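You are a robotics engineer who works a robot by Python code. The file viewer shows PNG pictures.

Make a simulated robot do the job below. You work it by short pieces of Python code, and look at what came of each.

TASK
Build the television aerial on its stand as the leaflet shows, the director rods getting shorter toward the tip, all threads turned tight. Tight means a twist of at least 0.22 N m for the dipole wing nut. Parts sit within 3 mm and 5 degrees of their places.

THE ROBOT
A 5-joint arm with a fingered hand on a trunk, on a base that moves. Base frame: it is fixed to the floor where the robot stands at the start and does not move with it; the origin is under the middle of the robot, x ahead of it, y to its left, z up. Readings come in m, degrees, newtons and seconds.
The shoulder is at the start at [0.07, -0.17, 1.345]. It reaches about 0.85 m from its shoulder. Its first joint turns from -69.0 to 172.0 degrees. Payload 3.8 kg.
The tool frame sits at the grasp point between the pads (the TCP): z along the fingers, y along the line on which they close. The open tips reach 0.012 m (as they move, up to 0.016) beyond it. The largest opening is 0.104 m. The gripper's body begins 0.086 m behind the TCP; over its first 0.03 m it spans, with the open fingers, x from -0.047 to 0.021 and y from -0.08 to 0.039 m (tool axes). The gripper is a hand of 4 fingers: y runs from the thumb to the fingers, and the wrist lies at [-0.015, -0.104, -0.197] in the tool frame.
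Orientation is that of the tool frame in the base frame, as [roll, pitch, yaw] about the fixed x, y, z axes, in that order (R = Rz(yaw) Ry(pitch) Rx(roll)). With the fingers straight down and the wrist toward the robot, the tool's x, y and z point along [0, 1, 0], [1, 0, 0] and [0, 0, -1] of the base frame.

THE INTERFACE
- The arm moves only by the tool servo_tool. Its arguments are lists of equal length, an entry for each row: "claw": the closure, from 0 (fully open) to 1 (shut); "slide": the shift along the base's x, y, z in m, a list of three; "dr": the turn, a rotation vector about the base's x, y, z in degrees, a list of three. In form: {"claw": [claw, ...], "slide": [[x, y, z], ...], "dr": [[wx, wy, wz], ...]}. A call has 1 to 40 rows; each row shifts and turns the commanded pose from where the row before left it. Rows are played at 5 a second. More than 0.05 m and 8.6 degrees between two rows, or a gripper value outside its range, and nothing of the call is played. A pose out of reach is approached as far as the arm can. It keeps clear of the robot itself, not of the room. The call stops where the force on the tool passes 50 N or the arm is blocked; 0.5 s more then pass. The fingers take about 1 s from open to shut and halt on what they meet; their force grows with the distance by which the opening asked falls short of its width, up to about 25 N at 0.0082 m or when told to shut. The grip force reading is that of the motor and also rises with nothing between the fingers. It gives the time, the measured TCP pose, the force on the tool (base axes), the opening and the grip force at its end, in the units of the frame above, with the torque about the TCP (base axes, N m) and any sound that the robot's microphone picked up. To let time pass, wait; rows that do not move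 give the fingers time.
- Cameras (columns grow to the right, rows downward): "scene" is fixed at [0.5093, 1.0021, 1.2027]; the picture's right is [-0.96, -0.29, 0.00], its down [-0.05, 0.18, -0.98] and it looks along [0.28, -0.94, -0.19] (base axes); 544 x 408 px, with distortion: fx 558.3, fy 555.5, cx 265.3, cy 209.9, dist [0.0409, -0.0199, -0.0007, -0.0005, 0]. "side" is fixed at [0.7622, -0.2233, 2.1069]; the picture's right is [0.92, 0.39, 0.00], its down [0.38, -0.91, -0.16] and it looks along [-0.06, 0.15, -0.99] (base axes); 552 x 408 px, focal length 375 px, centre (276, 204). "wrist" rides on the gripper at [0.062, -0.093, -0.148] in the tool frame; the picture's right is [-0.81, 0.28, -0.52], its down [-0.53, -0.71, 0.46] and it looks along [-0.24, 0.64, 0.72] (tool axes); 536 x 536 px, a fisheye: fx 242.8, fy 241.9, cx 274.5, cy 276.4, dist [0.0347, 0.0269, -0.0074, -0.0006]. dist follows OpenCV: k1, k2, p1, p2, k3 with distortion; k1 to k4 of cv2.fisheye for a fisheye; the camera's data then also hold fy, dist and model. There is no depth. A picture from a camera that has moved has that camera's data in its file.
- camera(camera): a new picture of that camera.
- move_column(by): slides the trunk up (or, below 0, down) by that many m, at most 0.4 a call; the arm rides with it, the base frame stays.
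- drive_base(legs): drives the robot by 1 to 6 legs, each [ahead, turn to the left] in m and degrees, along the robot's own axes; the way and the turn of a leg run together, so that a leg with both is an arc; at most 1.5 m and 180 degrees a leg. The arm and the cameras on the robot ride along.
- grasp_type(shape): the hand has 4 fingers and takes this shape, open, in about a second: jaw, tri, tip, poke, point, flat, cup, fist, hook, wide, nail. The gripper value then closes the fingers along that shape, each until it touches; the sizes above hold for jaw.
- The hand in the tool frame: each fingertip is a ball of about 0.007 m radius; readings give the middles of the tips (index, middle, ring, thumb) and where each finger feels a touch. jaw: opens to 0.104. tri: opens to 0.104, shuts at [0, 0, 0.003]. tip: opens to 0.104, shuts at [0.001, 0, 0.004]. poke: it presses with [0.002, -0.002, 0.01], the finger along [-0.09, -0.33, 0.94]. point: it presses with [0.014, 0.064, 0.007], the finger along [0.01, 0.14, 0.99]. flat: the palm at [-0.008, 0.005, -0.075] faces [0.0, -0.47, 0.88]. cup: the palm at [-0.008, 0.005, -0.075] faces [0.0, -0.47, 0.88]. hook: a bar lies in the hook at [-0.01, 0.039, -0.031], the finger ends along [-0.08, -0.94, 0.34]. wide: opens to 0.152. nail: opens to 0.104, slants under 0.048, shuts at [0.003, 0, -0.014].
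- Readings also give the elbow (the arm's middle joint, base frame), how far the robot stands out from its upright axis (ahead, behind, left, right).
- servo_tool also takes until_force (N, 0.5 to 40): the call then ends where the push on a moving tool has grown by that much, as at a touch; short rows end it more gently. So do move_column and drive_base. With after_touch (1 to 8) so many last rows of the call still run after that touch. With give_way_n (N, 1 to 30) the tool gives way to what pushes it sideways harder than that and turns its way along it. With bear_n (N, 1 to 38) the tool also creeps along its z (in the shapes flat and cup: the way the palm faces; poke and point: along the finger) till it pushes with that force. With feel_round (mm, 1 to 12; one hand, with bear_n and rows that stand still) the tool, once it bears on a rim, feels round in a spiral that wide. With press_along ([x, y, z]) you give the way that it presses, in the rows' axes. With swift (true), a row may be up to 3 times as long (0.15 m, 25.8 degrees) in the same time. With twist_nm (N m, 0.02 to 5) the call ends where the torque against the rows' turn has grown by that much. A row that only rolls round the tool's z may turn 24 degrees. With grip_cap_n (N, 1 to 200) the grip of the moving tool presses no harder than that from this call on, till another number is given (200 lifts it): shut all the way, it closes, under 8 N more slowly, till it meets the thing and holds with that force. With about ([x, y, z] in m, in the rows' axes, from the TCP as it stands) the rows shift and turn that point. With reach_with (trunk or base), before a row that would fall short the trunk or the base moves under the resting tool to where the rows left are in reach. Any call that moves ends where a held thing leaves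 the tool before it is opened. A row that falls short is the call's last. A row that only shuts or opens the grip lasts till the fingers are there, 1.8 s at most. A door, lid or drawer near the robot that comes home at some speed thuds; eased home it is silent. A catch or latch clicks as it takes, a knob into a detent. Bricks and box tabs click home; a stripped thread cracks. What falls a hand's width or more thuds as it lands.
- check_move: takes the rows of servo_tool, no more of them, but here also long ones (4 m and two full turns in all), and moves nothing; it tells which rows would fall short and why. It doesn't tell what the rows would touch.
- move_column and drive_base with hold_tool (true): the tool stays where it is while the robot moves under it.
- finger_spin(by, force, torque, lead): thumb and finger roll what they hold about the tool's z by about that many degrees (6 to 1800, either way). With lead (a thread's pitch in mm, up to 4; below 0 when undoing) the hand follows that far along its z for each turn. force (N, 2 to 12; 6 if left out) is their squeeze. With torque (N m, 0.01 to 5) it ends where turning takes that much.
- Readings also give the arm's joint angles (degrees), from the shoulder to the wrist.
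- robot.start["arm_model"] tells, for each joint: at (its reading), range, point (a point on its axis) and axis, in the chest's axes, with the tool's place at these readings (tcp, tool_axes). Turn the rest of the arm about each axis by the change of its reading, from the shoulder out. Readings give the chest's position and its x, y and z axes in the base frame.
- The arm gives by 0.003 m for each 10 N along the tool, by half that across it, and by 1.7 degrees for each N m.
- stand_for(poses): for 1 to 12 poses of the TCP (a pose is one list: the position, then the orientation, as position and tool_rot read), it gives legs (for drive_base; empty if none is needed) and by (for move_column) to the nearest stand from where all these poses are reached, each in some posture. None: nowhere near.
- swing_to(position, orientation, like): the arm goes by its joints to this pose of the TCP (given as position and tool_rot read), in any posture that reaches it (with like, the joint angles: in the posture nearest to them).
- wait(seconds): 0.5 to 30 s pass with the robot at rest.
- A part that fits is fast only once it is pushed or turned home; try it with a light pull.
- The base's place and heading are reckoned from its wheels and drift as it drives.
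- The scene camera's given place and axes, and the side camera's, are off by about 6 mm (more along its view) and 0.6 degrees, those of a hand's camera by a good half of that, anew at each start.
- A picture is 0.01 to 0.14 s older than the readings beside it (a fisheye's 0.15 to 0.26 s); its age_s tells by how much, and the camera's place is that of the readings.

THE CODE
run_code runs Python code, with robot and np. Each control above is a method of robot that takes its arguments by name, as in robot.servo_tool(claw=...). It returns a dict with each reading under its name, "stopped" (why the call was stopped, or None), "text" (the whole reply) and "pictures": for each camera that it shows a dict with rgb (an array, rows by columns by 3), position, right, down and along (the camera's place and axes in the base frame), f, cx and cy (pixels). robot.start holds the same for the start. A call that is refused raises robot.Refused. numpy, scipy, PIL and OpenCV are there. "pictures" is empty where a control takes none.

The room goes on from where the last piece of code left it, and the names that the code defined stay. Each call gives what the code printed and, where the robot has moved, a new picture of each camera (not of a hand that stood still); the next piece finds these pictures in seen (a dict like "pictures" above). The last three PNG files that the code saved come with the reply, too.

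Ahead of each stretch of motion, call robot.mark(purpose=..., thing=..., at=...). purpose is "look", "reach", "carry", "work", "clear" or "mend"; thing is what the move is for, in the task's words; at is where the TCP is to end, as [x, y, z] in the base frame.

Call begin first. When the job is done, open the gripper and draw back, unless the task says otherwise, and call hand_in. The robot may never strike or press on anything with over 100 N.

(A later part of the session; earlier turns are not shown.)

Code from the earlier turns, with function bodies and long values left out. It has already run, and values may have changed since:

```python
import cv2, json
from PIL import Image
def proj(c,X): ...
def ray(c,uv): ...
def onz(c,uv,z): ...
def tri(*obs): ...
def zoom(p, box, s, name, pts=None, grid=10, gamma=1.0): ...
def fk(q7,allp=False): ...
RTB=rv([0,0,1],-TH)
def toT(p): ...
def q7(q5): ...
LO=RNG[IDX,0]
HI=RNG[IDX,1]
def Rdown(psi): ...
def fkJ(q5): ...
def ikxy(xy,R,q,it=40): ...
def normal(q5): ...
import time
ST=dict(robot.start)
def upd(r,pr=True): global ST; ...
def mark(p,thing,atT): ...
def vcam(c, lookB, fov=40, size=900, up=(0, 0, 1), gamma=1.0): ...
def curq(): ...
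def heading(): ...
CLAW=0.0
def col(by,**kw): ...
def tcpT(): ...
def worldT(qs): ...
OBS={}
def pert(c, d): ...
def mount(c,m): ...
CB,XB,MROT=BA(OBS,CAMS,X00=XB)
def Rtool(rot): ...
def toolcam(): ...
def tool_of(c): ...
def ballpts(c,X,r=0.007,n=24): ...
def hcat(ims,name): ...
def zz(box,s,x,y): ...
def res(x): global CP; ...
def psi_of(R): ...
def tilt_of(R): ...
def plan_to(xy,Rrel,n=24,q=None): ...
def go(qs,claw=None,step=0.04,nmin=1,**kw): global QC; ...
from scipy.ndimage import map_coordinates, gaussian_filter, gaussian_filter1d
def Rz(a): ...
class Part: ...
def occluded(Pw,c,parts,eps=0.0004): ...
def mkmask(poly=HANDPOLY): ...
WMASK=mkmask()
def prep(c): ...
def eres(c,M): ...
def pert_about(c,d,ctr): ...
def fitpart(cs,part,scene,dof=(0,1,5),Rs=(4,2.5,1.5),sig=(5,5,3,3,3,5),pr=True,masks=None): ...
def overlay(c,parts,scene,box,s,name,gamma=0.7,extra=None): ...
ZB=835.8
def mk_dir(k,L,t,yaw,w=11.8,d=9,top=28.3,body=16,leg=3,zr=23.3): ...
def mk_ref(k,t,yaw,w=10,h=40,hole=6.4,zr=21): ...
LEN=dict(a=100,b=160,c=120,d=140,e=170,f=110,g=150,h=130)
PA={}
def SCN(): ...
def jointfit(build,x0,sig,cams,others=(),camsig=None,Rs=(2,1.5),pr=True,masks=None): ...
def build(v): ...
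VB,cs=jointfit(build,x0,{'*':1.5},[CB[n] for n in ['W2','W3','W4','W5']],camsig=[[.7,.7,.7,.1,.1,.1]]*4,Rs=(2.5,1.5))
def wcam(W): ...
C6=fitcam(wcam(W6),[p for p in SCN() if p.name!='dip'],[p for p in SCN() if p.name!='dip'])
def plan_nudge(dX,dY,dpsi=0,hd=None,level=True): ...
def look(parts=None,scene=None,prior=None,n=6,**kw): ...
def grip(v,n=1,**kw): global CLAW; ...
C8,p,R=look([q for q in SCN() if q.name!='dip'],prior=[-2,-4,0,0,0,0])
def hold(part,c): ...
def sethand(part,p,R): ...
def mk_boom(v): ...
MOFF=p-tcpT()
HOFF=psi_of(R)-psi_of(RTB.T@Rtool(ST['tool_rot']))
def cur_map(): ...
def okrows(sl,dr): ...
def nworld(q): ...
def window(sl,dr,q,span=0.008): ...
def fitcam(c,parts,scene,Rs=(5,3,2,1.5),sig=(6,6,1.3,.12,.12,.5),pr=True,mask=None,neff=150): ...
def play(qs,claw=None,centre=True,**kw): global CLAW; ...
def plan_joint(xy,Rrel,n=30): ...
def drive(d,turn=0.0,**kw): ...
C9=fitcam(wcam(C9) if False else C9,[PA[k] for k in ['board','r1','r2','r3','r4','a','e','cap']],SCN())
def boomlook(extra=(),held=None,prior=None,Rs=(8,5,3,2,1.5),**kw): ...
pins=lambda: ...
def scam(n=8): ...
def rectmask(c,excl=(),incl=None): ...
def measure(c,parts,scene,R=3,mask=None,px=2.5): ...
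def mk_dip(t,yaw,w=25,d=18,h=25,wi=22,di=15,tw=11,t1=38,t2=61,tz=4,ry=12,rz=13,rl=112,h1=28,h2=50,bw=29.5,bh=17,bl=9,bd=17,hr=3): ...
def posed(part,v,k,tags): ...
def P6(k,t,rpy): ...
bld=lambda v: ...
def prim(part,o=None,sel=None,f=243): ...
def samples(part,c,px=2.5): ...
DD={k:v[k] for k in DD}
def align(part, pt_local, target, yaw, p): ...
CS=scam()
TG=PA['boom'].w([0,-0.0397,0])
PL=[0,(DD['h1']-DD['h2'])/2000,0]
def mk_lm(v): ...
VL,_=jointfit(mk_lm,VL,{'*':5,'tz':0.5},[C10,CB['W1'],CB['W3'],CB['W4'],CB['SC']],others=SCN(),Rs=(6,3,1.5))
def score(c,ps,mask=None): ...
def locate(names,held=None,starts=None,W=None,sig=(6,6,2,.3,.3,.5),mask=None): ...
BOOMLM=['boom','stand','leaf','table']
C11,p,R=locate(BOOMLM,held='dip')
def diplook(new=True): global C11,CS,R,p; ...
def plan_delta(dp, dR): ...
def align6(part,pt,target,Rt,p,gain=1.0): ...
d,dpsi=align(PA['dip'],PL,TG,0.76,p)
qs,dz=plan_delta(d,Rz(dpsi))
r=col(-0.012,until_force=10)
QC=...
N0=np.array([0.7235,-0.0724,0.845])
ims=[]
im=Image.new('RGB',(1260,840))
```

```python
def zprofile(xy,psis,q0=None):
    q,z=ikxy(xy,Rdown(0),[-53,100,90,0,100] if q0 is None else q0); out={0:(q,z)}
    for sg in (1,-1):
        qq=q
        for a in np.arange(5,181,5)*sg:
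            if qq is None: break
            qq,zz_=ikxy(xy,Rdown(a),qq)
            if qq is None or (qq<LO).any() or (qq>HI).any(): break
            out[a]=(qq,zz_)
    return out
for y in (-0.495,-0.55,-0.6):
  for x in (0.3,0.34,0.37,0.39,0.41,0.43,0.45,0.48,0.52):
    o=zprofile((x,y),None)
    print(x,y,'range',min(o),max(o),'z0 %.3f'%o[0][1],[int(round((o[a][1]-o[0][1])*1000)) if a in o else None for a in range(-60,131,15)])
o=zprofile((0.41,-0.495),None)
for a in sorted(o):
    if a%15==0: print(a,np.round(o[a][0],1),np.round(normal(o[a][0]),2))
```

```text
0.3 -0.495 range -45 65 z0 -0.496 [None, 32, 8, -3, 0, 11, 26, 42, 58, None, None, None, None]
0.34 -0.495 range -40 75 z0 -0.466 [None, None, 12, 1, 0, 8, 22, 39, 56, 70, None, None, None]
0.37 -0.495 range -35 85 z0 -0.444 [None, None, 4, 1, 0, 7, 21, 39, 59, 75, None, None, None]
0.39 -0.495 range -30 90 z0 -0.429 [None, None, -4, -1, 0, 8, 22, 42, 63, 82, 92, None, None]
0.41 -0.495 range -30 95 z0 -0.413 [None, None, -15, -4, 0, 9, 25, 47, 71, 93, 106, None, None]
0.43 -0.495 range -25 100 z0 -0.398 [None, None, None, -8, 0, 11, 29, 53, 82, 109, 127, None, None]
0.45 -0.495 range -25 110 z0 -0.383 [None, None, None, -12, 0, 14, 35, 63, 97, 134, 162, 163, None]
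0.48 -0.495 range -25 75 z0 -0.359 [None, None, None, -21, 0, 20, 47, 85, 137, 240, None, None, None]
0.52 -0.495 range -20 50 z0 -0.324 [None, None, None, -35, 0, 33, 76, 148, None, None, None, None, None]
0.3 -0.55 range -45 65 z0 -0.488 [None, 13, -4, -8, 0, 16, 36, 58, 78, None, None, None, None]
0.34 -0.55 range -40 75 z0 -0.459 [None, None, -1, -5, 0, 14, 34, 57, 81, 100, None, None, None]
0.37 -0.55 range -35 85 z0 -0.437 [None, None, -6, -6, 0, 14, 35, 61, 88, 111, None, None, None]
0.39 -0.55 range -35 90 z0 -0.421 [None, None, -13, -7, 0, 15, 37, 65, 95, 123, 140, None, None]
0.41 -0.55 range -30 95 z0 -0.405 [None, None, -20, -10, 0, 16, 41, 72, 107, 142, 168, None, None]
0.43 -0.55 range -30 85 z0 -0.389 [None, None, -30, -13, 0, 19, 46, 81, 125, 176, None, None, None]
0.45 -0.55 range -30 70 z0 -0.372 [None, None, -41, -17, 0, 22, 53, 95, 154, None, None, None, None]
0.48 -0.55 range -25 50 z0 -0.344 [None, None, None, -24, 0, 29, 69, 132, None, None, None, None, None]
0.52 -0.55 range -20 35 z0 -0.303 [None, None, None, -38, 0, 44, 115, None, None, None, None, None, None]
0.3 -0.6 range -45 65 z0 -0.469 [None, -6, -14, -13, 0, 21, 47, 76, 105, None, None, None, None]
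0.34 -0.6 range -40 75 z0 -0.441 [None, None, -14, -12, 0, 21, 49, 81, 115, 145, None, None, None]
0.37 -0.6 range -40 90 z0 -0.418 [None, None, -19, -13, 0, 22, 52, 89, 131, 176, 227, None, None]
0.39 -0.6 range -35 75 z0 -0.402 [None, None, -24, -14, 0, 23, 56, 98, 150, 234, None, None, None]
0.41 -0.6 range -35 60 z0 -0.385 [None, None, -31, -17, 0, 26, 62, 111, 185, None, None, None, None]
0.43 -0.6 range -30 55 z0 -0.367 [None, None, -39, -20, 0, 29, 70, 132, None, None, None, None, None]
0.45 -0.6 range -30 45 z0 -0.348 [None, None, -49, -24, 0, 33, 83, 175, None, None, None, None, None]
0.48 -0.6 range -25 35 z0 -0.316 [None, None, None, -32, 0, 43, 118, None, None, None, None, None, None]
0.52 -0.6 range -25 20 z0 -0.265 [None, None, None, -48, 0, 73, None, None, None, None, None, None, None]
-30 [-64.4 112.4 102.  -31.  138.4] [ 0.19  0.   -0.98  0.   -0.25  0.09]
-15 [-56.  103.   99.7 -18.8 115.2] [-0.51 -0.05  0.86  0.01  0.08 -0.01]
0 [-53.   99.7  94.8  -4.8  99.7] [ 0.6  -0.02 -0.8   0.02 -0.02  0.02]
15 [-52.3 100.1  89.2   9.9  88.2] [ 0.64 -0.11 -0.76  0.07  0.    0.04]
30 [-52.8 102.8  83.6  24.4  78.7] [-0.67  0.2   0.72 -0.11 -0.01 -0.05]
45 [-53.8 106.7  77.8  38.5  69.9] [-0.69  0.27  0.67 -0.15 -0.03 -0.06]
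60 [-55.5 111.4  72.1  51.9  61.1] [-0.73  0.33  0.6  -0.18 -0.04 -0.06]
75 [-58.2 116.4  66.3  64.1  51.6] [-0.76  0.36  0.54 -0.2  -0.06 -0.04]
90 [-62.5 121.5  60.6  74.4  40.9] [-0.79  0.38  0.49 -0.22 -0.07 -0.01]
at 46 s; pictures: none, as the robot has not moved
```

```python
def ontoolx(c,uv,p,R,x):
    o=R.T@(c['position']-p); d=R.T@ray(c,np.array(uv,float)); return np.round((o+d*(x-o[0])/d[0])*1000,1)
print('gap31 index DIP,PIP, thumb IP',[ontoolx(CS,u,p,R,x) for u,x in [((123.5,301.2),0.017),((120,284),0.0175),((155,281),0.009)]])
p1,R1=tool_of(CB['W1'])
print('open',[ontoolx(CB['SC'],zz((270,200),9,*u),p1,R1,x) for u,x in [((537,718),0.017),((586,478),0.0175),((603,40),0.008)]])
zoom(CS,(80,200,190,325),8,'a.png',gamma=0.8)
def ikshow(name,xy,R,g=None):
    qs,_=plan_to(xy,R,q=g); q=qs[-1]; print(name,np.round(q,1),'zrel %.3f'%fk(q7(q))[0][2],np.round(normal(q),2)); return q
for xy,ps in [((0.24,-0.488),50),((0.24,-0.488),45),((0.44,-0.495),75),((0.42,-0.495),75),((0.44,-0.495),90)]:
    try: ikshow('%s %s'%(xy,ps),xy,Rdown(ps))
    except Exception as e: print(xy,ps,e)
def allik(xy,R,ns=60,seed=0):
    rng=np.random.default_rng(seed); out=[]
    for i in range(ns):
        q,z=ikxy(xy,R,LO+(HI-LO)*rng.random(5),it=60)
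        if q is None: continue
        q=(q+180)%360-180
        if (q<LO).any() or (q>HI).any(): continue
        if not any(np.abs(q-o[0]).max()<1 for o in out): out.append((q,z))
    return out
for xy in [(0.24,-0.488),(0.35,-0.495),(0.45,-0.495)]:
    for q,z in allik(xy,Rdown(-87)): print(xy,np.round(q,1),round(z,3),np.round(normal(q),2))
```

```text
gap31 index DIP,PIP, thumb IP [array([ 17. ,  34.4, -13. ]), array([ 17.5,  40.6, -36.5]), array([  9. , -28.5, -19.5])]
open [array([ 17. ,  59.2, -15.5]), array([ 17.5,  49.4, -38.7]), array([  8. ,  25.8, -80.1])]
(0.24, -0.488) 50 no ik at 1.00 [-65.2642  87.8768  81.9545  35.5293  44.028 ]
(0.24, -0.488) 45 [-64.   85.6  82.8  32.4  46.5] zrel -0.487 [ 0.39 -0.23 -0.89  0.12  0.04  0.06]
(0.44, -0.495) 75 [-54.6 120.   62.4  69.8  56.5] zrel -0.270 [-0.83  0.38  0.42 -0.21 -0.07 -0.05]
(0.42, -0.495) 75 [-57.1 117.5  65.2  65.8  53.2] zrel -0.306 [-0.78  0.37  0.5  -0.21 -0.06 -0.04]
(0.44, -0.495) 90 [-58.2 124.9  55.5  81.8  45.8] zrel -0.248 [-0.85  0.39  0.34 -0.23 -0.09 -0.02]
(0.24, -0.488) [-30.3  41.7  99.3 -73.8 107.2] -0.564 [-0.03 -0.7   0.71  0.52  0.1  -0.04]
(0.35, -0.495) [ -9.8  37.6  91.  -81.4  93.6] -0.535 [-0.39 -0.66  0.64  0.51 -0.03  0.04]
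(0.45, -0.495) [ 10.1  37.2  90.4 -96.6  81.5] -0.43 [-0.7  -0.58  0.4   0.44 -0.15  0.11]
at 46 s; pictures: a.png
```

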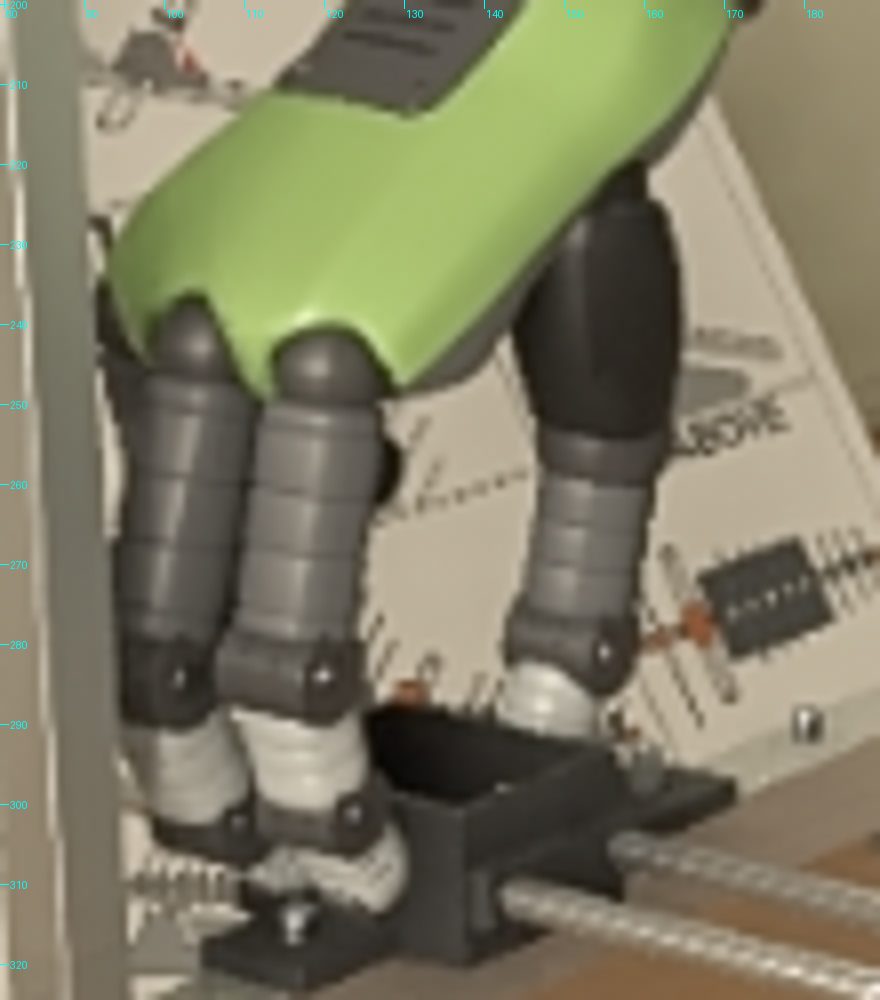

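```python
mark('clear','dipole',[0.726,0.62,1.08])
grip(0.6)
col(0.125)
C12,p,R=locate(BOOMLM)
fitpart([C12,scam()],PA['dip'],SCN(),dof=range(6),Rs=(3,2,1.5),sig=(2,2,2,2,2,2))
print(np.round(PA['boom'].l(PA['dip'].w(np.array([[0,DD['h1'],0],[0,-DD['h2'],0]])*1e-3))*1000,2))
v=vcam(C12,PA['dip'].w([0,0,0.015]),20,700,gamma=0.45); Image.fromarray(v['rgb']).save('a.png')
qb=allik((0.245,-0.488),Rdown(-87))[0][0]; qs=np.array([QC+(qb-QC)*t for t in np.linspace(0,1,11)])
for q in qs:
    p_,R_,J,pts=fkJ(q); print(np.round(p_,3),np.round(R_[:,2],2),np.round(pts[2],2),np.round(pts[3],2))
```

```text
t 47.4 stop: None | T [0.7267 0.6208 0.9555] rot [179.4, 2.4, 165.8] F [0.0, 0.3, -1.2] tq [0.01, 0.01, -0.02] gap 0.0398 gf 0.0
tips [[0.0082, 0.0274, 0.0038], [-0.0074, 0.0265, 0.0038], [-0.0248, -0.0067, -0.0585], [-0.0003, -0.0288, 0.0028]] touch None
t 49.4 stop: None | T [0.7263 0.6218 1.0799] rot [179.3, 2.3, 165.6] F [0.0, -0.4, 0.0] tq [-0.01, -0.02, -0.02] gap 0.0407 gf 0.0
score 0.81 d [ 3.48 -5.7  -0.71 -0.1  -0.56 -0.09] TCP map [ 725.7  616.2 1085.8] psi 90.76 tilt [2.92 0.47]
fit [-0.06  0.26  0.11  0.05  0.13 -0.38] dip t=[728.5 614.  944.5] rpy=[-0.22 -0.3   0.02] n 782 / 825 med 0.21 in 0.75
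[[  0.23   0.83   0.13]
 [ -0.8  -78.14   0.43]]
[ 0.437 -0.501 -0.394] [ 0.01 -0.04 -1.  ] [ 0.16 -0.5   0.03] [ 0.33 -0.51 -0.2 ]
[ 0.427 -0.526 -0.4  ] [ 0.07 -0.06 -1.  ] [ 0.13 -0.51  0.01] [ 0.31 -0.51 -0.21]
[ 0.413 -0.548 -0.409] [ 0.11 -0.08 -0.99] [ 0.1  -0.51 -0.01] [ 0.29 -0.51 -0.23]
[ 0.395 -0.565 -0.421] [ 0.13 -0.1  -0.99] [ 0.07 -0.51 -0.04] [ 0.27 -0.51 -0.24]
[ 0.375 -0.576 -0.436] [ 0.14 -0.12 -0.98] [ 0.05 -0.5  -0.07] [ 0.26 -0.5  -0.26]
[ 0.352 -0.581 -0.454] [ 0.14 -0.13 -0.98] [ 0.03 -0.49 -0.09] [ 0.24 -0.49 -0.28]
[ 0.329 -0.578 -0.475] [ 0.13 -0.13 -0.98] [ 0.01 -0.48 -0.12] [ 0.23 -0.48 -0.3 ]
[ 0.305 -0.568 -0.497] [ 0.1  -0.12 -0.99] [-0.01 -0.46 -0.15] [ 0.23 -0.46 -0.32]
[ 0.283 -0.549 -0.52 ] [ 0.07 -0.09 -0.99] [-0.02 -0.44 -0.18] [ 0.22 -0.44 -0.34]
[ 0.263 -0.522 -0.543] [ 0.04 -0.05 -1.  ] [-0.02 -0.42 -0.21] [ 0.22 -0.41 -0.35]
[ 0.245 -0.488 -0.564] [-0.  0. -1.] [-0.03 -0.39 -0.24] [ 0.22 -0.38 -0.37]
at 49 s; pictures: scene, wrist, side, a.png
```

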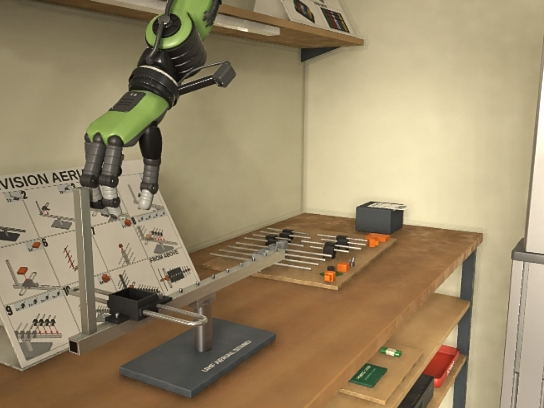

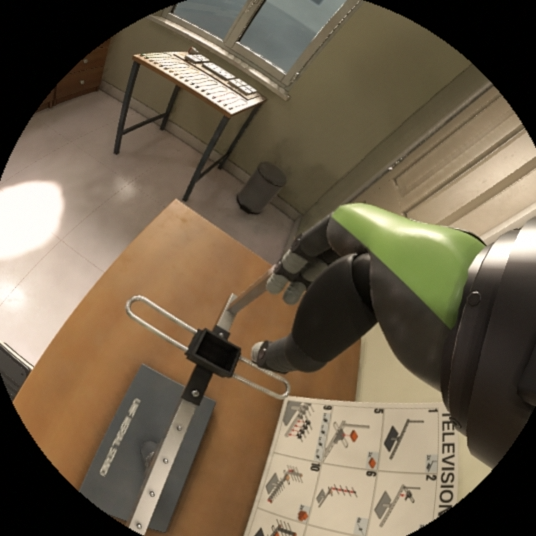

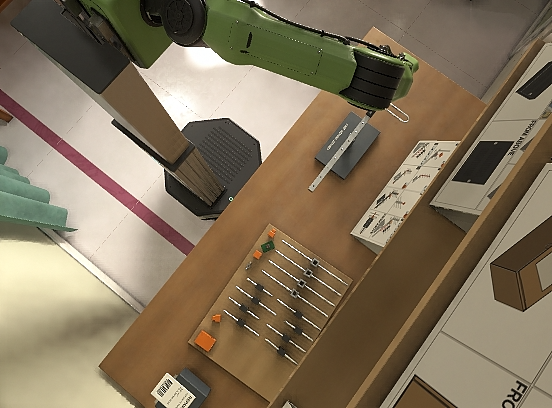

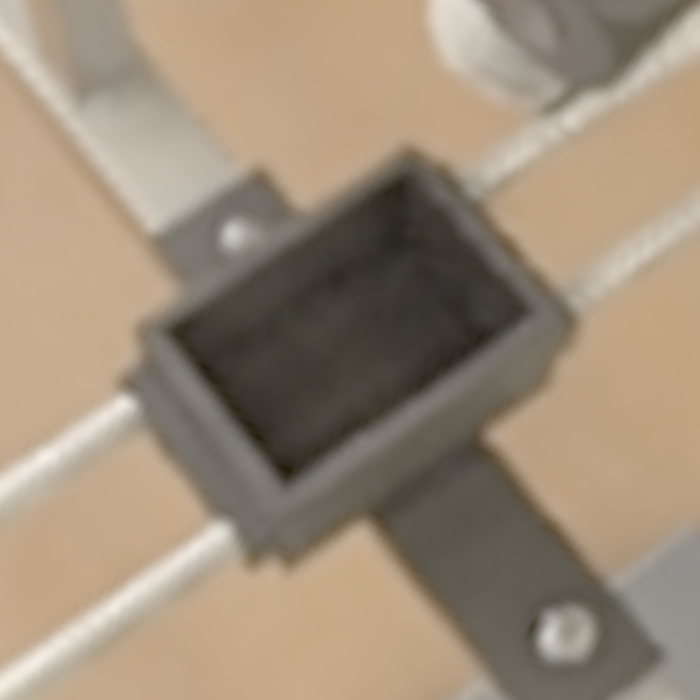

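```python
v=vcam(C12,[1.0,0.52,0.96],50,1000); Image.fromarray(v['rgb']).save('b.png')
def setoff(c):
    global MOFF,HOFF
    p,R=tool_of(c); MOFF=p-tcpT(); HOFF=(psi_of(R)-psi_of(RTB.T@Rtool(ST['tool_rot']))+180)%360-180
setoff(C12); print(MOFF,HOFF)
def baseT(): return toT(ST['chest position'])+MOFF*[1,1,0]
def hd(): return heading()+HOFF
def rel(X,Y): return (Rz(-hd())@(np.array([X,Y,0])-baseT()))[:2]
def shape(s):
    global CLAW
    upd(robot.grasp_type(shape=s)); CLAW=0.0
NUT=np.array([0.7235,-0.0724])
mark('reach','wing nut',[0.7235,-0.0724,0.90])
drive(-0.305-baseT()[1],0.0)
shape('tip')
qb=ikxy(rel(*NUT),Rdown(3.5-hd()),qb)[0]; print(rel(*NUT),qb)
qs=np.array([QC+(qb-QC)*t for t in np.linspace(0,1,31)]); w=worldT(qs)+MOFF; print(w[::5])
assert w[:,2].min()>0.895
go(qs,claw=0.72)
BOARDLM=['board','table','lid','cap','a','b','c','d','e','f','g','h','r1','r2','r3','r4']
C13,p,R=locate(BOARDLM)
overlay(C13,SCN(),SCN(),(100,180,380,536),3.5,'a.png')
```

```text
[-0.0005 -0.0056  0.0059] -0.009632682021049277
t 52.5 stop: None | T [0.7331 0.1384 1.0809] rot [179.3, 2.4, 165.6] F [0.1, -0.4, 1.5] tq [0.02, -0.01, -0.02] gap 0.0407 gf 0.0
base T [ 0.2368 -0.3031  1.474 ] heading 90.55
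t 53.4 stop: None | T [0.7323 0.1368 1.0811] rot [179.3, 2.4, 165.6] F [-0.4, -0.2, 0.5] tq [-0.02, 0.0, 0.0] gap 0.0971 gf 0.0
[ 0.2344 -0.4905] [-31.1244  41.9852  98.8631 -72.7988 107.8759]
[[ 0.7316  0.1304  1.0864]
 [ 0.7714  0.1106  1.0728]
 [ 0.7995  0.0801  1.0515]
 [ 0.8112  0.0422  1.0224]
 [ 0.8033  0.0013  0.9872]
 [ 0.774  -0.0381  0.9493]
 [ 0.7233 -0.0722  0.9134]]
centred by [ 0.   0.1 -0.1]
t 57.1 stop: None | T [ 0.7235 -0.0662  0.9093] rot [-180.0, -0.2, 78.5] F [-0.1, 0.1, 0.5] tq [0.01, 0.02, -0.02] gap 0.0272 gf 0.0
score 0.56 d [-2.55 -3.41 -0.8  -0.12 -0.08 -0.39] TCP map [718.4 -64.4 914.4] psi 3.19 tilt [-0.08 -0.08]
at 57 s; pictures: scene, wrist, side, b.png, a.png
```

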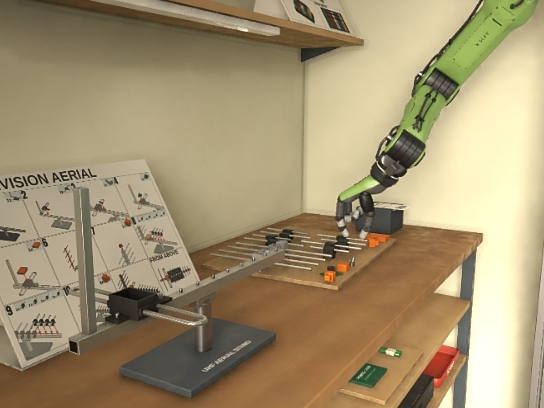

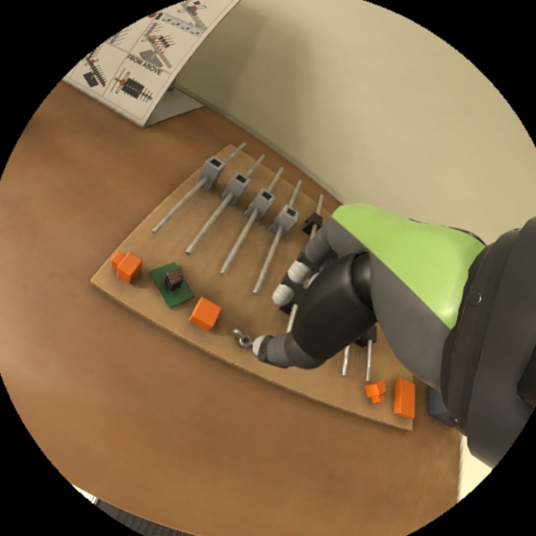

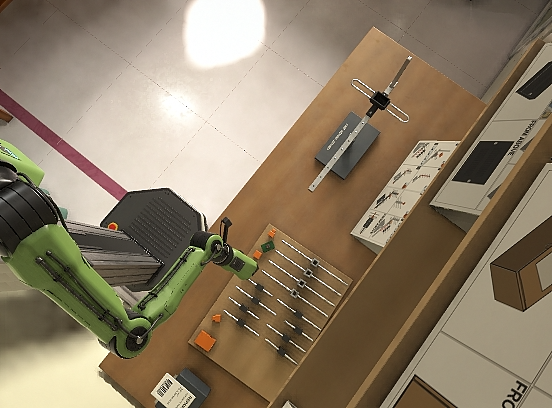

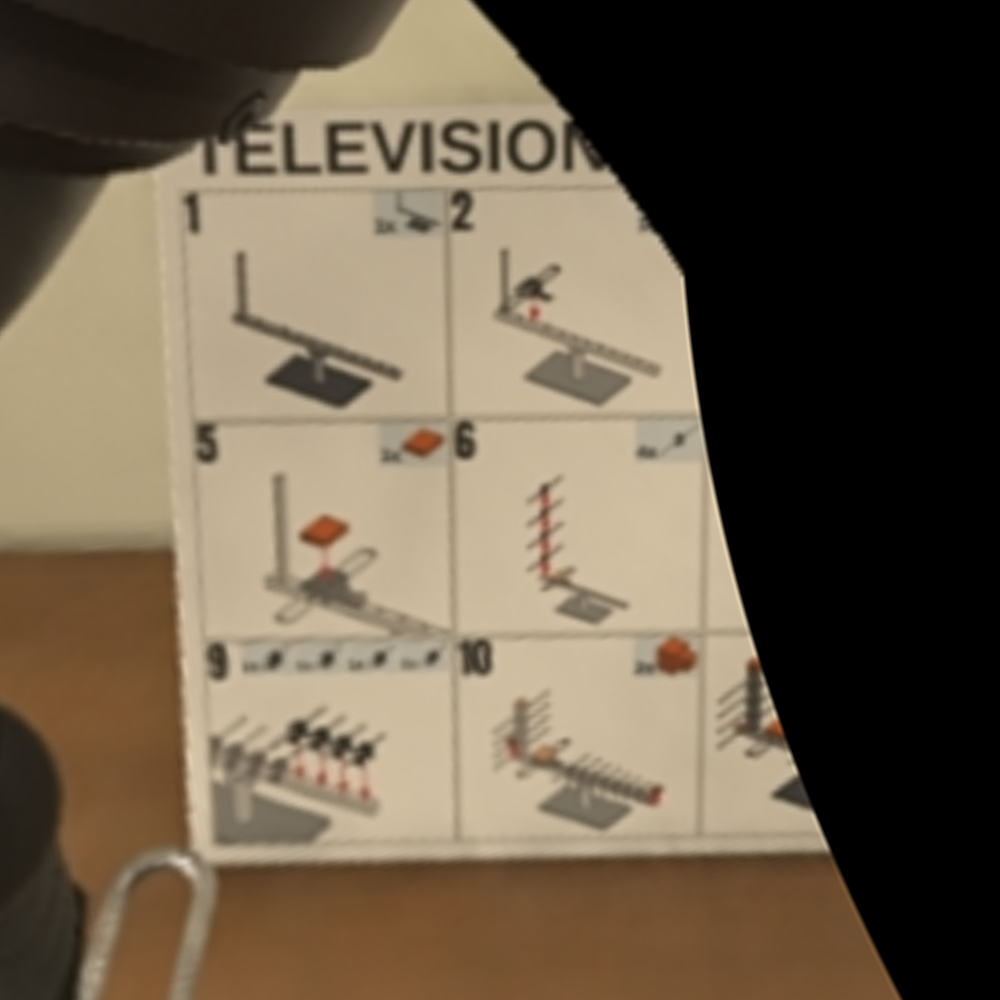

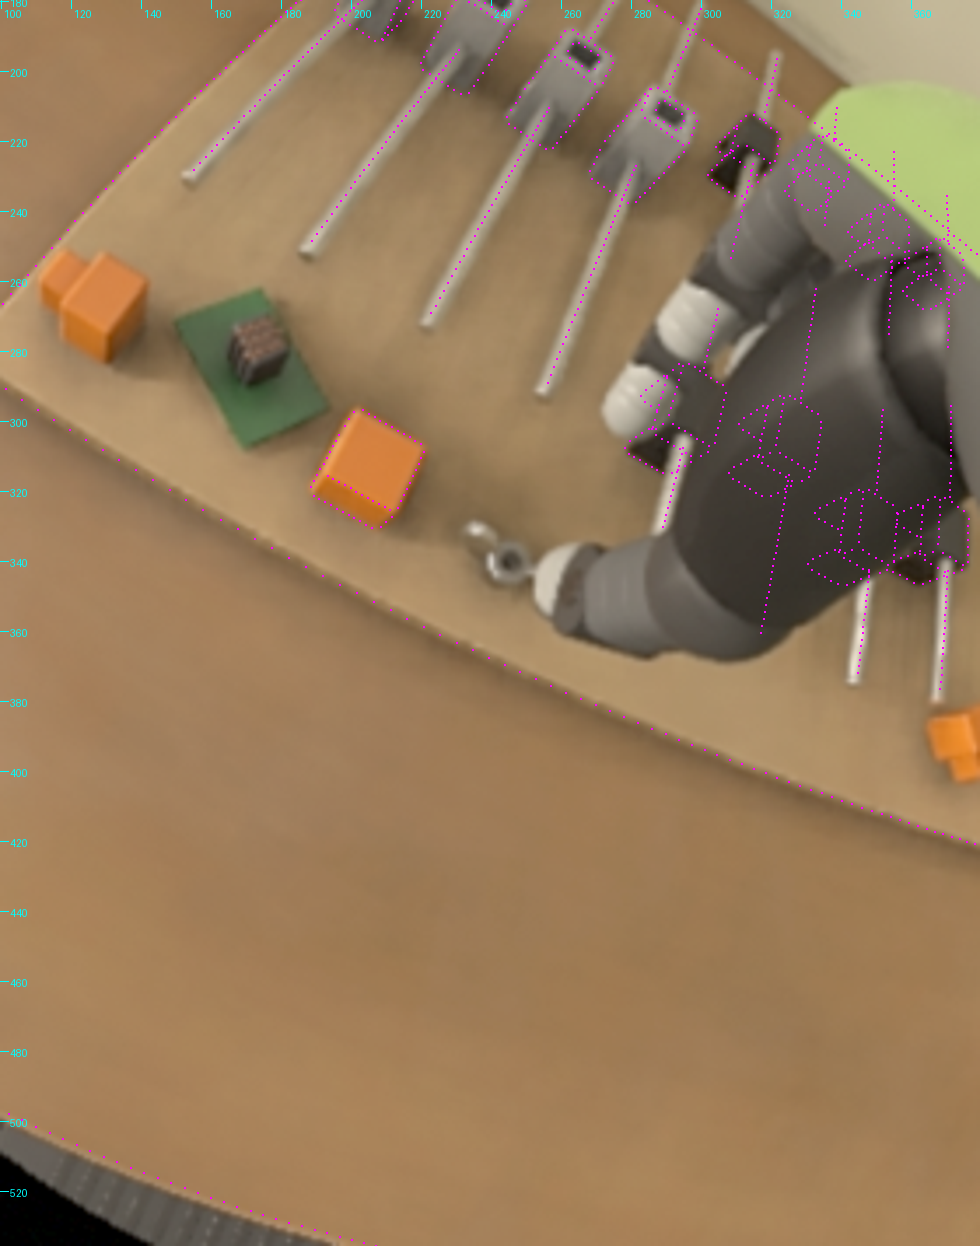

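```python
def _m2(c,parts,scene,R=3,mask=None,px=2.5):
    prep(c); out=[]; H,W=c['rgb'].shape[:2]
    for p in parts:
        S=samples(p,c,px)
        if not len(S): continue
        Pw=p.w(S[:,:3]); ok=((Pw-c['position'])@c['along']>0.0)&~occluded(Pw,c,scene)
        uv=proj(c,Pw); ok&=(uv[:,0]>3)&(uv[:,0]<W-4)&(uv[:,1]>3)&(uv[:,1]<H-4)
        m=mask if mask is not None else (WMASK if c.get('model')=='fisheye' else None)
        if m is not None: ok&=m[np.clip(uv[:,1].round().astype(int),0,H-1),np.clip(uv[:,0].round().astype(int),0,W-1)]
        S=S[ok]; Pw=Pw[ok]; uv=uv[ok]
        if not len(S): continue
        Tw=S[:,3:6]@p.R.T; tg=proj(c,Pw+Tw*1e-4)-uv; tg/=np.linalg.norm(tg,axis=1)[:,None]; n=np.stack([-tg[:,1],tg[:,0]],1)
        ext=R+7; s=np.arange(-ext,ext+.01,0.25); G=uv[:,None,None,:]+s[None,:,None,None]*n[:,None,None,:]+np.array([-1,0,1.])[None,None,:,None]*tg[:,None,None,:]
        co=[G[...,1],G[...,0]]
        pr=np.stack([map_coordinates(c['feat'][...,k],co,order=3,mode='nearest',prefilter=False).mean(2) for k in range(3)],-1)
        gr=np.gradient(pr,0.25,axis=1); sc_=np.linalg.norm(gr,axis=2)
        rod=S[:,6]==1
        if rod.any():
            side=np.cross(Tw[rod],Pw[rod]-c['position']); side/=np.linalg.norm(side,axis=1)[:,None]
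            rp=np.hypot(np.abs(((proj(c,Pw[rod]+side*S[rod,7:8])-uv[rod])*n[rod]).sum(1))*0.92,0.7)
            gb=gr[rod][...,2]; o=[]
            for r_,d in zip(rp,gb):
                a=np.interp(s-r_,s,d); b=-np.interp(s+r_,s,d)
                o.append(np.where(a*b>0,2*np.sqrt(np.abs(a*b))*np.where(a>0,1,0.5),0))
            sc_[rod]=np.array(o)
        pk=np.zeros_like(sc_,bool); pk[:,1:-1]=(sc_[:,1:-1]>sc_[:,:-2])&(sc_[:,1:-1]>=sc_[:,2:]); pk&=np.abs(s)<=R
        sco=np.where(pk,np.sqrt(np.maximum(sc_,0))*np.exp(-.5*(s/(0.7*R))**2),0); i=np.clip(sco.argmax(1),1,len(s)-2); k=np.arange(len(i))
        a,b,d=sc_[k,i-1],sc_[k,i],sc_[k,i+1]; off=s[i]+0.25*0.5*(a-d)/np.minimum(a-2*b+d,-1e-9)
        good=(sco[k,i]>0)&(b>3.5)
        out.append(dict(part=p,P=S[good,:3],uv=(uv+off[:,None]*n)[good],n=n[good],w=np.clip(b[good]/12,0,1)**.5*np.where(S[good,6]==1,0.5,1),ntot=len(S),k=S[good,8].astype(int),f=S[good,9],sel=p._sel))
    return out
def mk_plug(k,t,yaw,w=10,d=7.5,sw=6.2,sl=10):
    return Part(k,t,yaw,boxes=[(-w,w,-d,d,0,2*w),(-sw,sw,d,d+sl,w-sw,w+sw)])
def mk_pcb(t,yaw,w=21,d=14,th=1.8,fw=7,fd=7,fh=16):
    return Part('pcb',t,yaw,boxes=[(-w,w,-d,d,0,th),(-fw,fw,-fd,fd,th,fh)])
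g=lambda uv,z,c=CB['W5']: np.round(onz(c,np.array(uv,float),z)*1000,1)
print([g(zz((0,150),4,*u),0.8558) for u in [(458,270),(513,277),(505,335),(447,328)]], g(zz((0,150),4,412,305),0.852))
PA['plug1']=mk_plug('plug1',(717,56.5,ZB),4.4); PA['plug2']=mk_plug('plug2',(751,-265,ZB),130); PA['pcb']=mk_pcb((733.4,18.4,ZB),62)
qq=[PA[k] for k in ['plug1','plug2','pcb']]
hcat([overlay(CB['W5'],qq,qq,(90,205,140,255),8,None),overlay(C13,qq,qq,(105,240,205,315),8,None)],'a.png')
print('nut',onz(C13,np.array((245.3,339.8)),0.845))
```

```text
[array([ 740.9, -262.4,  855.8]), array([ 753.2, -253.7,  855.8]), array([ 764.8, -269.4,  855.8]), array([ 752.2, -278.1,  855.8])] [ 738.1 -277.   852. ]
nut [ 0.7233 -0.0715  0.845 ]
at 57 s; pictures: a.png
```

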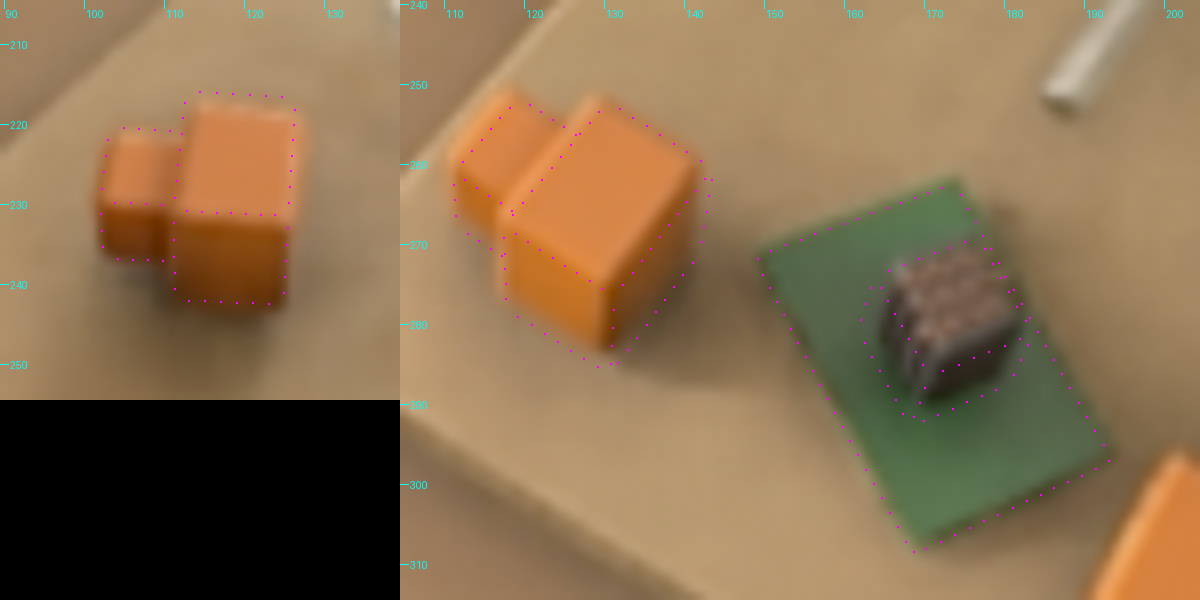

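```python
x0={k:v_ for k,v_ in VB.items() if not (k[0]=='D' or k in('dx','dy','da'))}
x0.update(p1x=717,p1y=57,p1a=4.4,p2x=752.5,p2y=-265.8,p2a=127,pw=10,pd=7.5,psw=6.2,psl=10,qx=733.4,qy=18.6,qa=62,qw=21,qd=14,qfw=6,qfd=6,qfh=16,t0=VL['t0'],tz=828.5)
def build2(v):
    ps=[Part('board',(v['bx'],v['by'],ZB),v['ba'],boxes=[(-v['bw'],v['bw'],-v['bd'],v['bd'],-v['bt'],0)])]
    for k in LEN: ps.append(mk_dir(k,LEN[k],(v[k+'_x'],v[k+'_y'],ZB),v[k+'_a'],v['w'],v['d'],v['top'],v['body'],v['leg'],v['zr']))
    ps[-1].tags='old'
    for k in ['r1','r2','r3','r4']: ps.append(mk_ref(k,(v[k+'_x'],v[k+'_y'],ZB),v[k+'_a'],v['rw'],v['rh'],v['rhole'],v['rzr']))
    ps.append(Part('lid',(v['lx'],v['ly'],ZB),v['la'],boxes=[(-v['lw'],v['lw'],-v['ld'],v['ld'],0,v['lh'])]))
    ps.append(Part('cap',(v['cx'],v['cy'],ZB),v['ca'],boxes=[(-v['cw'],v['cw'],-v['cw'],v['cw'],0,v['ch'])]))
    for i in '12': ps.append(mk_plug('plug'+i,(v['p'+i+'x'],v['p'+i+'y'],ZB),v['p'+i+'a'],v['pw'],v['pd'],v['psw'],v['psl']))
    ps.append(mk_pcb((v['qx'],v['qy'],ZB),v['qa'],v['qw'],v['qd'],1.8,v['qfw'],v['qfd'],v['qfh']))
    ps.append(mk_lm({**VL,'t0':v['t0'],'tz':v['tz']})[1])
    return ps
cams=[CB['W3'],CB['W4'],CB['W5'],C6,C8,C9,C13]
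for c,t in zip(cams,['old']*4+['new']*3): c['tag']=t
def dipmask(c):
    m=WMASK.astype(np.uint8); cv2.fillPoly(m,[np.array([(128,240),(150,222),(250,275),(290,300),(380,365),(372,400),(270,370),(255,412),(215,395),(225,330)],np.int32)],0); return m>0
t0=time.time()
VB2,cs=jointfit(build2,x0,{'*':1.5,'p2a':4},cams,camsig=[[.3,.3,.3,.04,.04,.04]]*3+[[1,1,1,.1,.1,.1]]*4,Rs=(2.5,1.5),masks=[None]*4+[dipmask(0)]*2+[None]); print(time.time()-t0)
hsave=PA['h']
for q in build2(VB2): PA[q.name]=q
PA['h']=mk_dir('h',130,hsave.t*1000,hsave.yaw(),*[VB2[k] for k in ['w','d','top','body','leg','zr']])
C13=cs[-1]; p,R=tool_of(C13); print(p,psi_of(R),tilt_of(R),score(C13,[PA[k] for k in BOARDLM]))
print('nut',onz(C13,np.array((245.3,339.8)),0.845),tri((cs[0],OBS['W3']['nut']),(cs[1],OBS['W4']['nut']),(C13,np.array((245.3,339.8)))))
print(ST['fingertips'])
```

```text
{'bx': 875.73, 'by': -139.48, 'ba': 4.36, 'bw': 169.66, 'bd': 236.08, 'bt': 4.5, 'w': 12.65, 'd': 9.13, 'top': 26.24, 'body': 13.31, 'leg': 2.68, 'zr': 23.96, 'rw': 11.03, 'rh': 39.36, 'rhole': 5.99, 'rzr': 21.94, 'lx': 766.03, 'ly': -346.9, 'la': 4.29, 'lw': 27.89, 'ld': 21.16, 'lh': 11.61, 'cx': 724.41, 'cy': -24.26, 'ca': 4.8, 'cw': 10.8, 'ch': 16.07, 'a_x': 797.65, 'a_y': -102.28, 'a_a': 4.26, 'b_x': 813.77, 'b_y': -143.04, 'b_a': 4.14, 'c_x': 799.04, 'c_y': -186.79, 'c_a': 4.73, 'd_x': 820.22, 'd_y': -227.52, 'd_a': 4.22, 'e_x': 950.65, 'e_y': -91.06, 'e_a': 4.19, 'f_x': 980.67, 'f_y': -131.89, 'f_a': 4.23, 'g_x': 967.79, 'g_y': -174.86, 'g_a': 4.21, 'h_x': 979.22, 'h_y': -216.07, 'h_a': 4.38, 'r1_x': 889.54, 'r1_y': 73.31, 'r1_a': 3.98, 'r2_x': 892.63, 'r2_y': 33.47, 'r2_a': 4.01, 'r3_x': 895.77, 'r3_y': -6.46, 'r3_a': 4.0, 'r4_x': 898.8, 'r4_y': -46.39, 'r4_a': 3.97, 'p1x': 718.39, 'p1y': 57.75, 'p1a': 3.93, 'p2x':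 752.64, 'p2y': -265.05, 'p2a': 126.0, 'pw': 9.65, 'pd': 7.1, 'psw': 6.04, 'psl': 10.22, 'qx': 734.6, 'qy': 18.22, 'qa': 62.31, 'qw': 21.56, 'qd': 14.51, 'qfw': 5.98, 'qfd': 5.59, 'qfh': 18.34, 't0': 547.3, 'tz': 827.69} n 10052 med 0.15
[[ 0.53  0.33 -0.11 -0.06 -0.03 -0.04]
 [-0.02 -0.01  0.03 -0.   -0.06 -0.11]
 [-0.2   0.02  0.12 -0.02 -0.05 -0.13]
 [-0.09 -0.24 -0.25  0.05 -0.01 -0.14]
 [-0.33 -0.29 -0.35  0.08 -0.08 -0.13]
 [ 0.27  0.14 -0.18  0.03 -0.07 -0.09]
 [ 0.31  0.25 -0.71 -0.02 -0.11 -0.05]]
59.183531522750854
[ 0.7189 -0.0642  0.9139] 3.138129663747392 [ 0.0275 -0.0944] 0.5874348839207719
nut [ 0.7237 -0.0713  0.845 ] (array([ 0.7241, -0.0719,  0.8441]), [array([-0.3, -0.3]), array([0.4, 0.2]), array([0.3, 0.2])])
[[0.0015, 0.0166, 0.0027], [-0.009, -0.0041, -0.0488], [-0.0243, -0.0076, -0.0565], [-0.0001, -0.0198, 0.0016]]
at 57 s; pictures: none, as the robot has not moved
```

```python
setoff(C13)
def plan_delta(dp,dR=np.eye(3)):
    H=Rz(hd()); p0,R0=fk(q7(QC)); d=H.T@np.array(dp); return plan_to(p0[:2]+d[:2],H.T@dR@H@R0,n=8)
NUT=np.array([0.7241,-0.0719,0.8443])
d=np.array([0.7248,-0.0727,0])-p*[1,1,0]
qs,dz=plan_delta(d); print(dz)
mark('reach','wing nut',[0.729,-0.074,0.841])
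go(qs,claw=0.78,nmin=2)
col(0.862-p[2]-dz)
BOARDLM=['board','table','lid','cap','a','b','c','d','e','f','g','h','r1','r2','r3','r4','plug1','plug2','pcb']
C14,p,R=locate(BOARDLM)
ft=np.array(ST['fingertips']); print(ft,'tips map',np.round((p+ft[[0,3]]@R.T)*1000,1))
overlay(C14,SCN(),SCN(),(200,270,320,380),8,'a.png',extra=np.vstack([proj(C14,NUT),ballpts(C14,p+R@ft[0]),ballpts(C14,p+R@ft[3])]))
```

```text
-0.005678063895037999
t 58.0 stop: None | T [ 0.7308 -0.0742  0.9022] rot [-180.0, -0.2, 78.6] F [0.4, 0.7, -0.9] tq [0.0, 0.0, -0.03] gap 0.024 gf 0.0
t 59.2 stop: None | T [ 0.7299 -0.0747  0.8561] rot [-179.8, -0.2, 78.6] F [0.2, -0.6, -0.1] tq [0.03, 0.0, 0.01] gap 0.0225 gf 0.0
score 0.56 d [-1.14 -4.12 -1.05 -0.14 -0.03 -0.32] TCP map [724.7 -73.4 861.4] psi 3.25 tilt [-0.25 -0.02]
[[ 0.0005  0.0177  0.0038]
 [-0.0088 -0.004  -0.0471]
 [-0.0252 -0.0066 -0.0551]
 [-0.0002 -0.0191  0.0034]] tips map [[742.3 -71.9 857.5]
 [705.6 -74.7 858.1]]
at 59 s; pictures: scene, wrist, side, a.png
```

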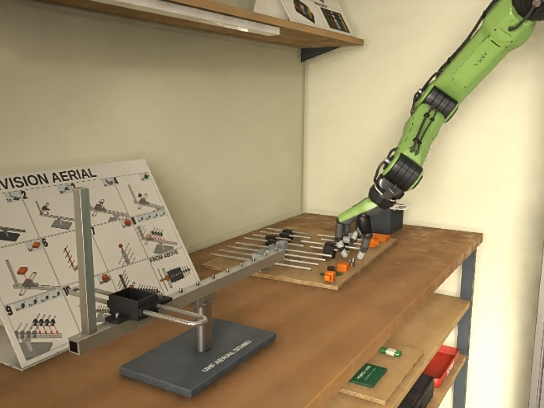

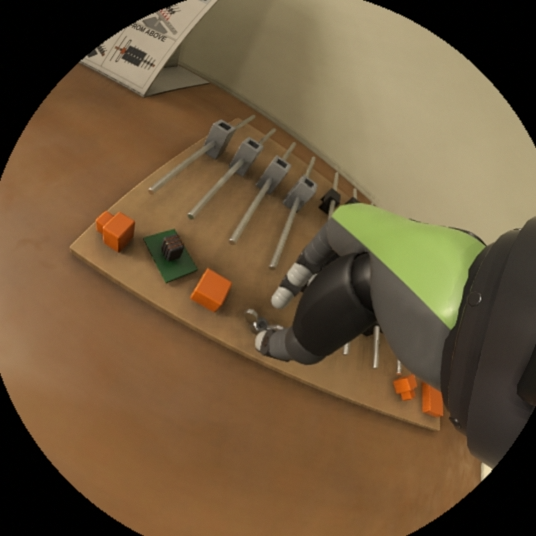

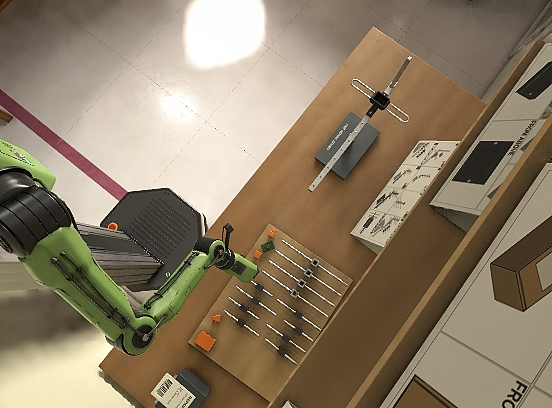

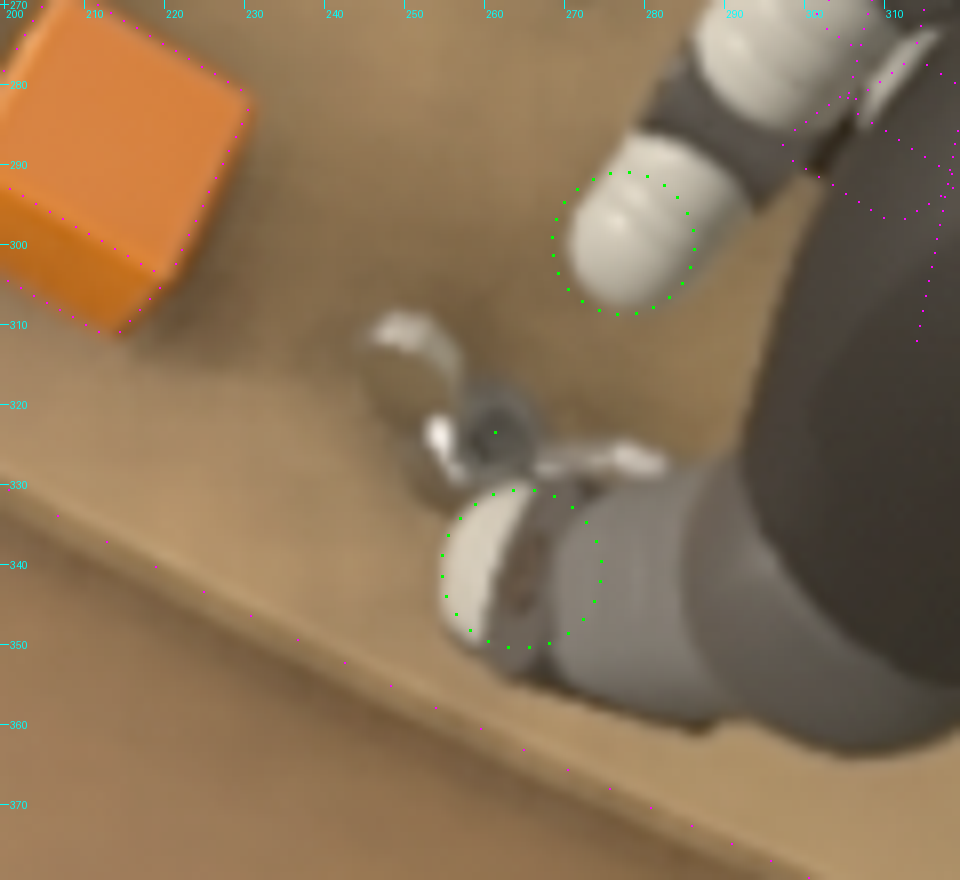

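```python
qs,dz=plan_delta([0,0.0016,0]); go(qs,nmin=1)
r=col(0.8462-p[2]-dz,until_force=2.5); print(r.get('touch'))
if r['stopped']: QC=curq()
grip(1.0,grip_cap_n=8)
C15,p,R=locate(BOARDLM)
ft=np.array(ST['fingertips']); print('tips map',np.round((p+ft[[0,3]]@R.T)*1000,1))
overlay(C15,SCN(),SCN(),(220,270,320,370),8,'a.png',extra=np.vstack([proj(C15,NUT),ballpts(C15,p+R@ft[0]),ballpts(C15,p+R@ft[3])]))
```

```text
t 60.1 stop: None | T [ 0.7301 -0.0725  0.8555] rot [-179.7, -0.2, 78.6] F [0.1, -0.1, -0.6] tq [0.0, -0.01, 0.0] gap 0.0225 gf 0.1
joints off plan [ 0.0637 -0.2305 -0.6112  0.8984 -0.129 ]
t 61.9 stop: the force on the tool changed by as much as was asked; the commanded pose is now the measured one | T [ 0.7308 -0.0725  0.8418] rot [-179.9, -0.2, 78.6] F [-0.9, -0.4, 1.6] tq [0.0, 0.08, 0.0] gap 0.0225 gf 0.1
[None, None, None, [0.0037, -0.0233, 0.0127]]
t 62.5 stop: None | T [ 0.7302 -0.0723  0.842 ] rot [-179.9, -0.3, 78.6] F [-0.7, -0.3, 2.7] tq [-0.02, -0.02, 0.02] gap 0.0096 gf 2.0
tips [[0.001, 0.0111, 0.0037], [-0.0088, -0.004, -0.0471], [-0.0252, -0.0066, -0.0551], [0.0004, -0.0124, 0.003]] touch [[0.0031, 0.0119, 0.0101], None, None, [0.0009, -0.0065, 0.0033]]
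score 0.58 d [-2.   -3.61 -1.86 -0.05  0.03 -0.33] TCP map [724.1 -72.3 847. ] psi 3.28 tilt [-0.09  0.16]
tips map [[735.2 -70.6 843.3]
 [711.7 -72.6 844.1]]
at 63 s; pictures: scene, wrist, side, a.png
```

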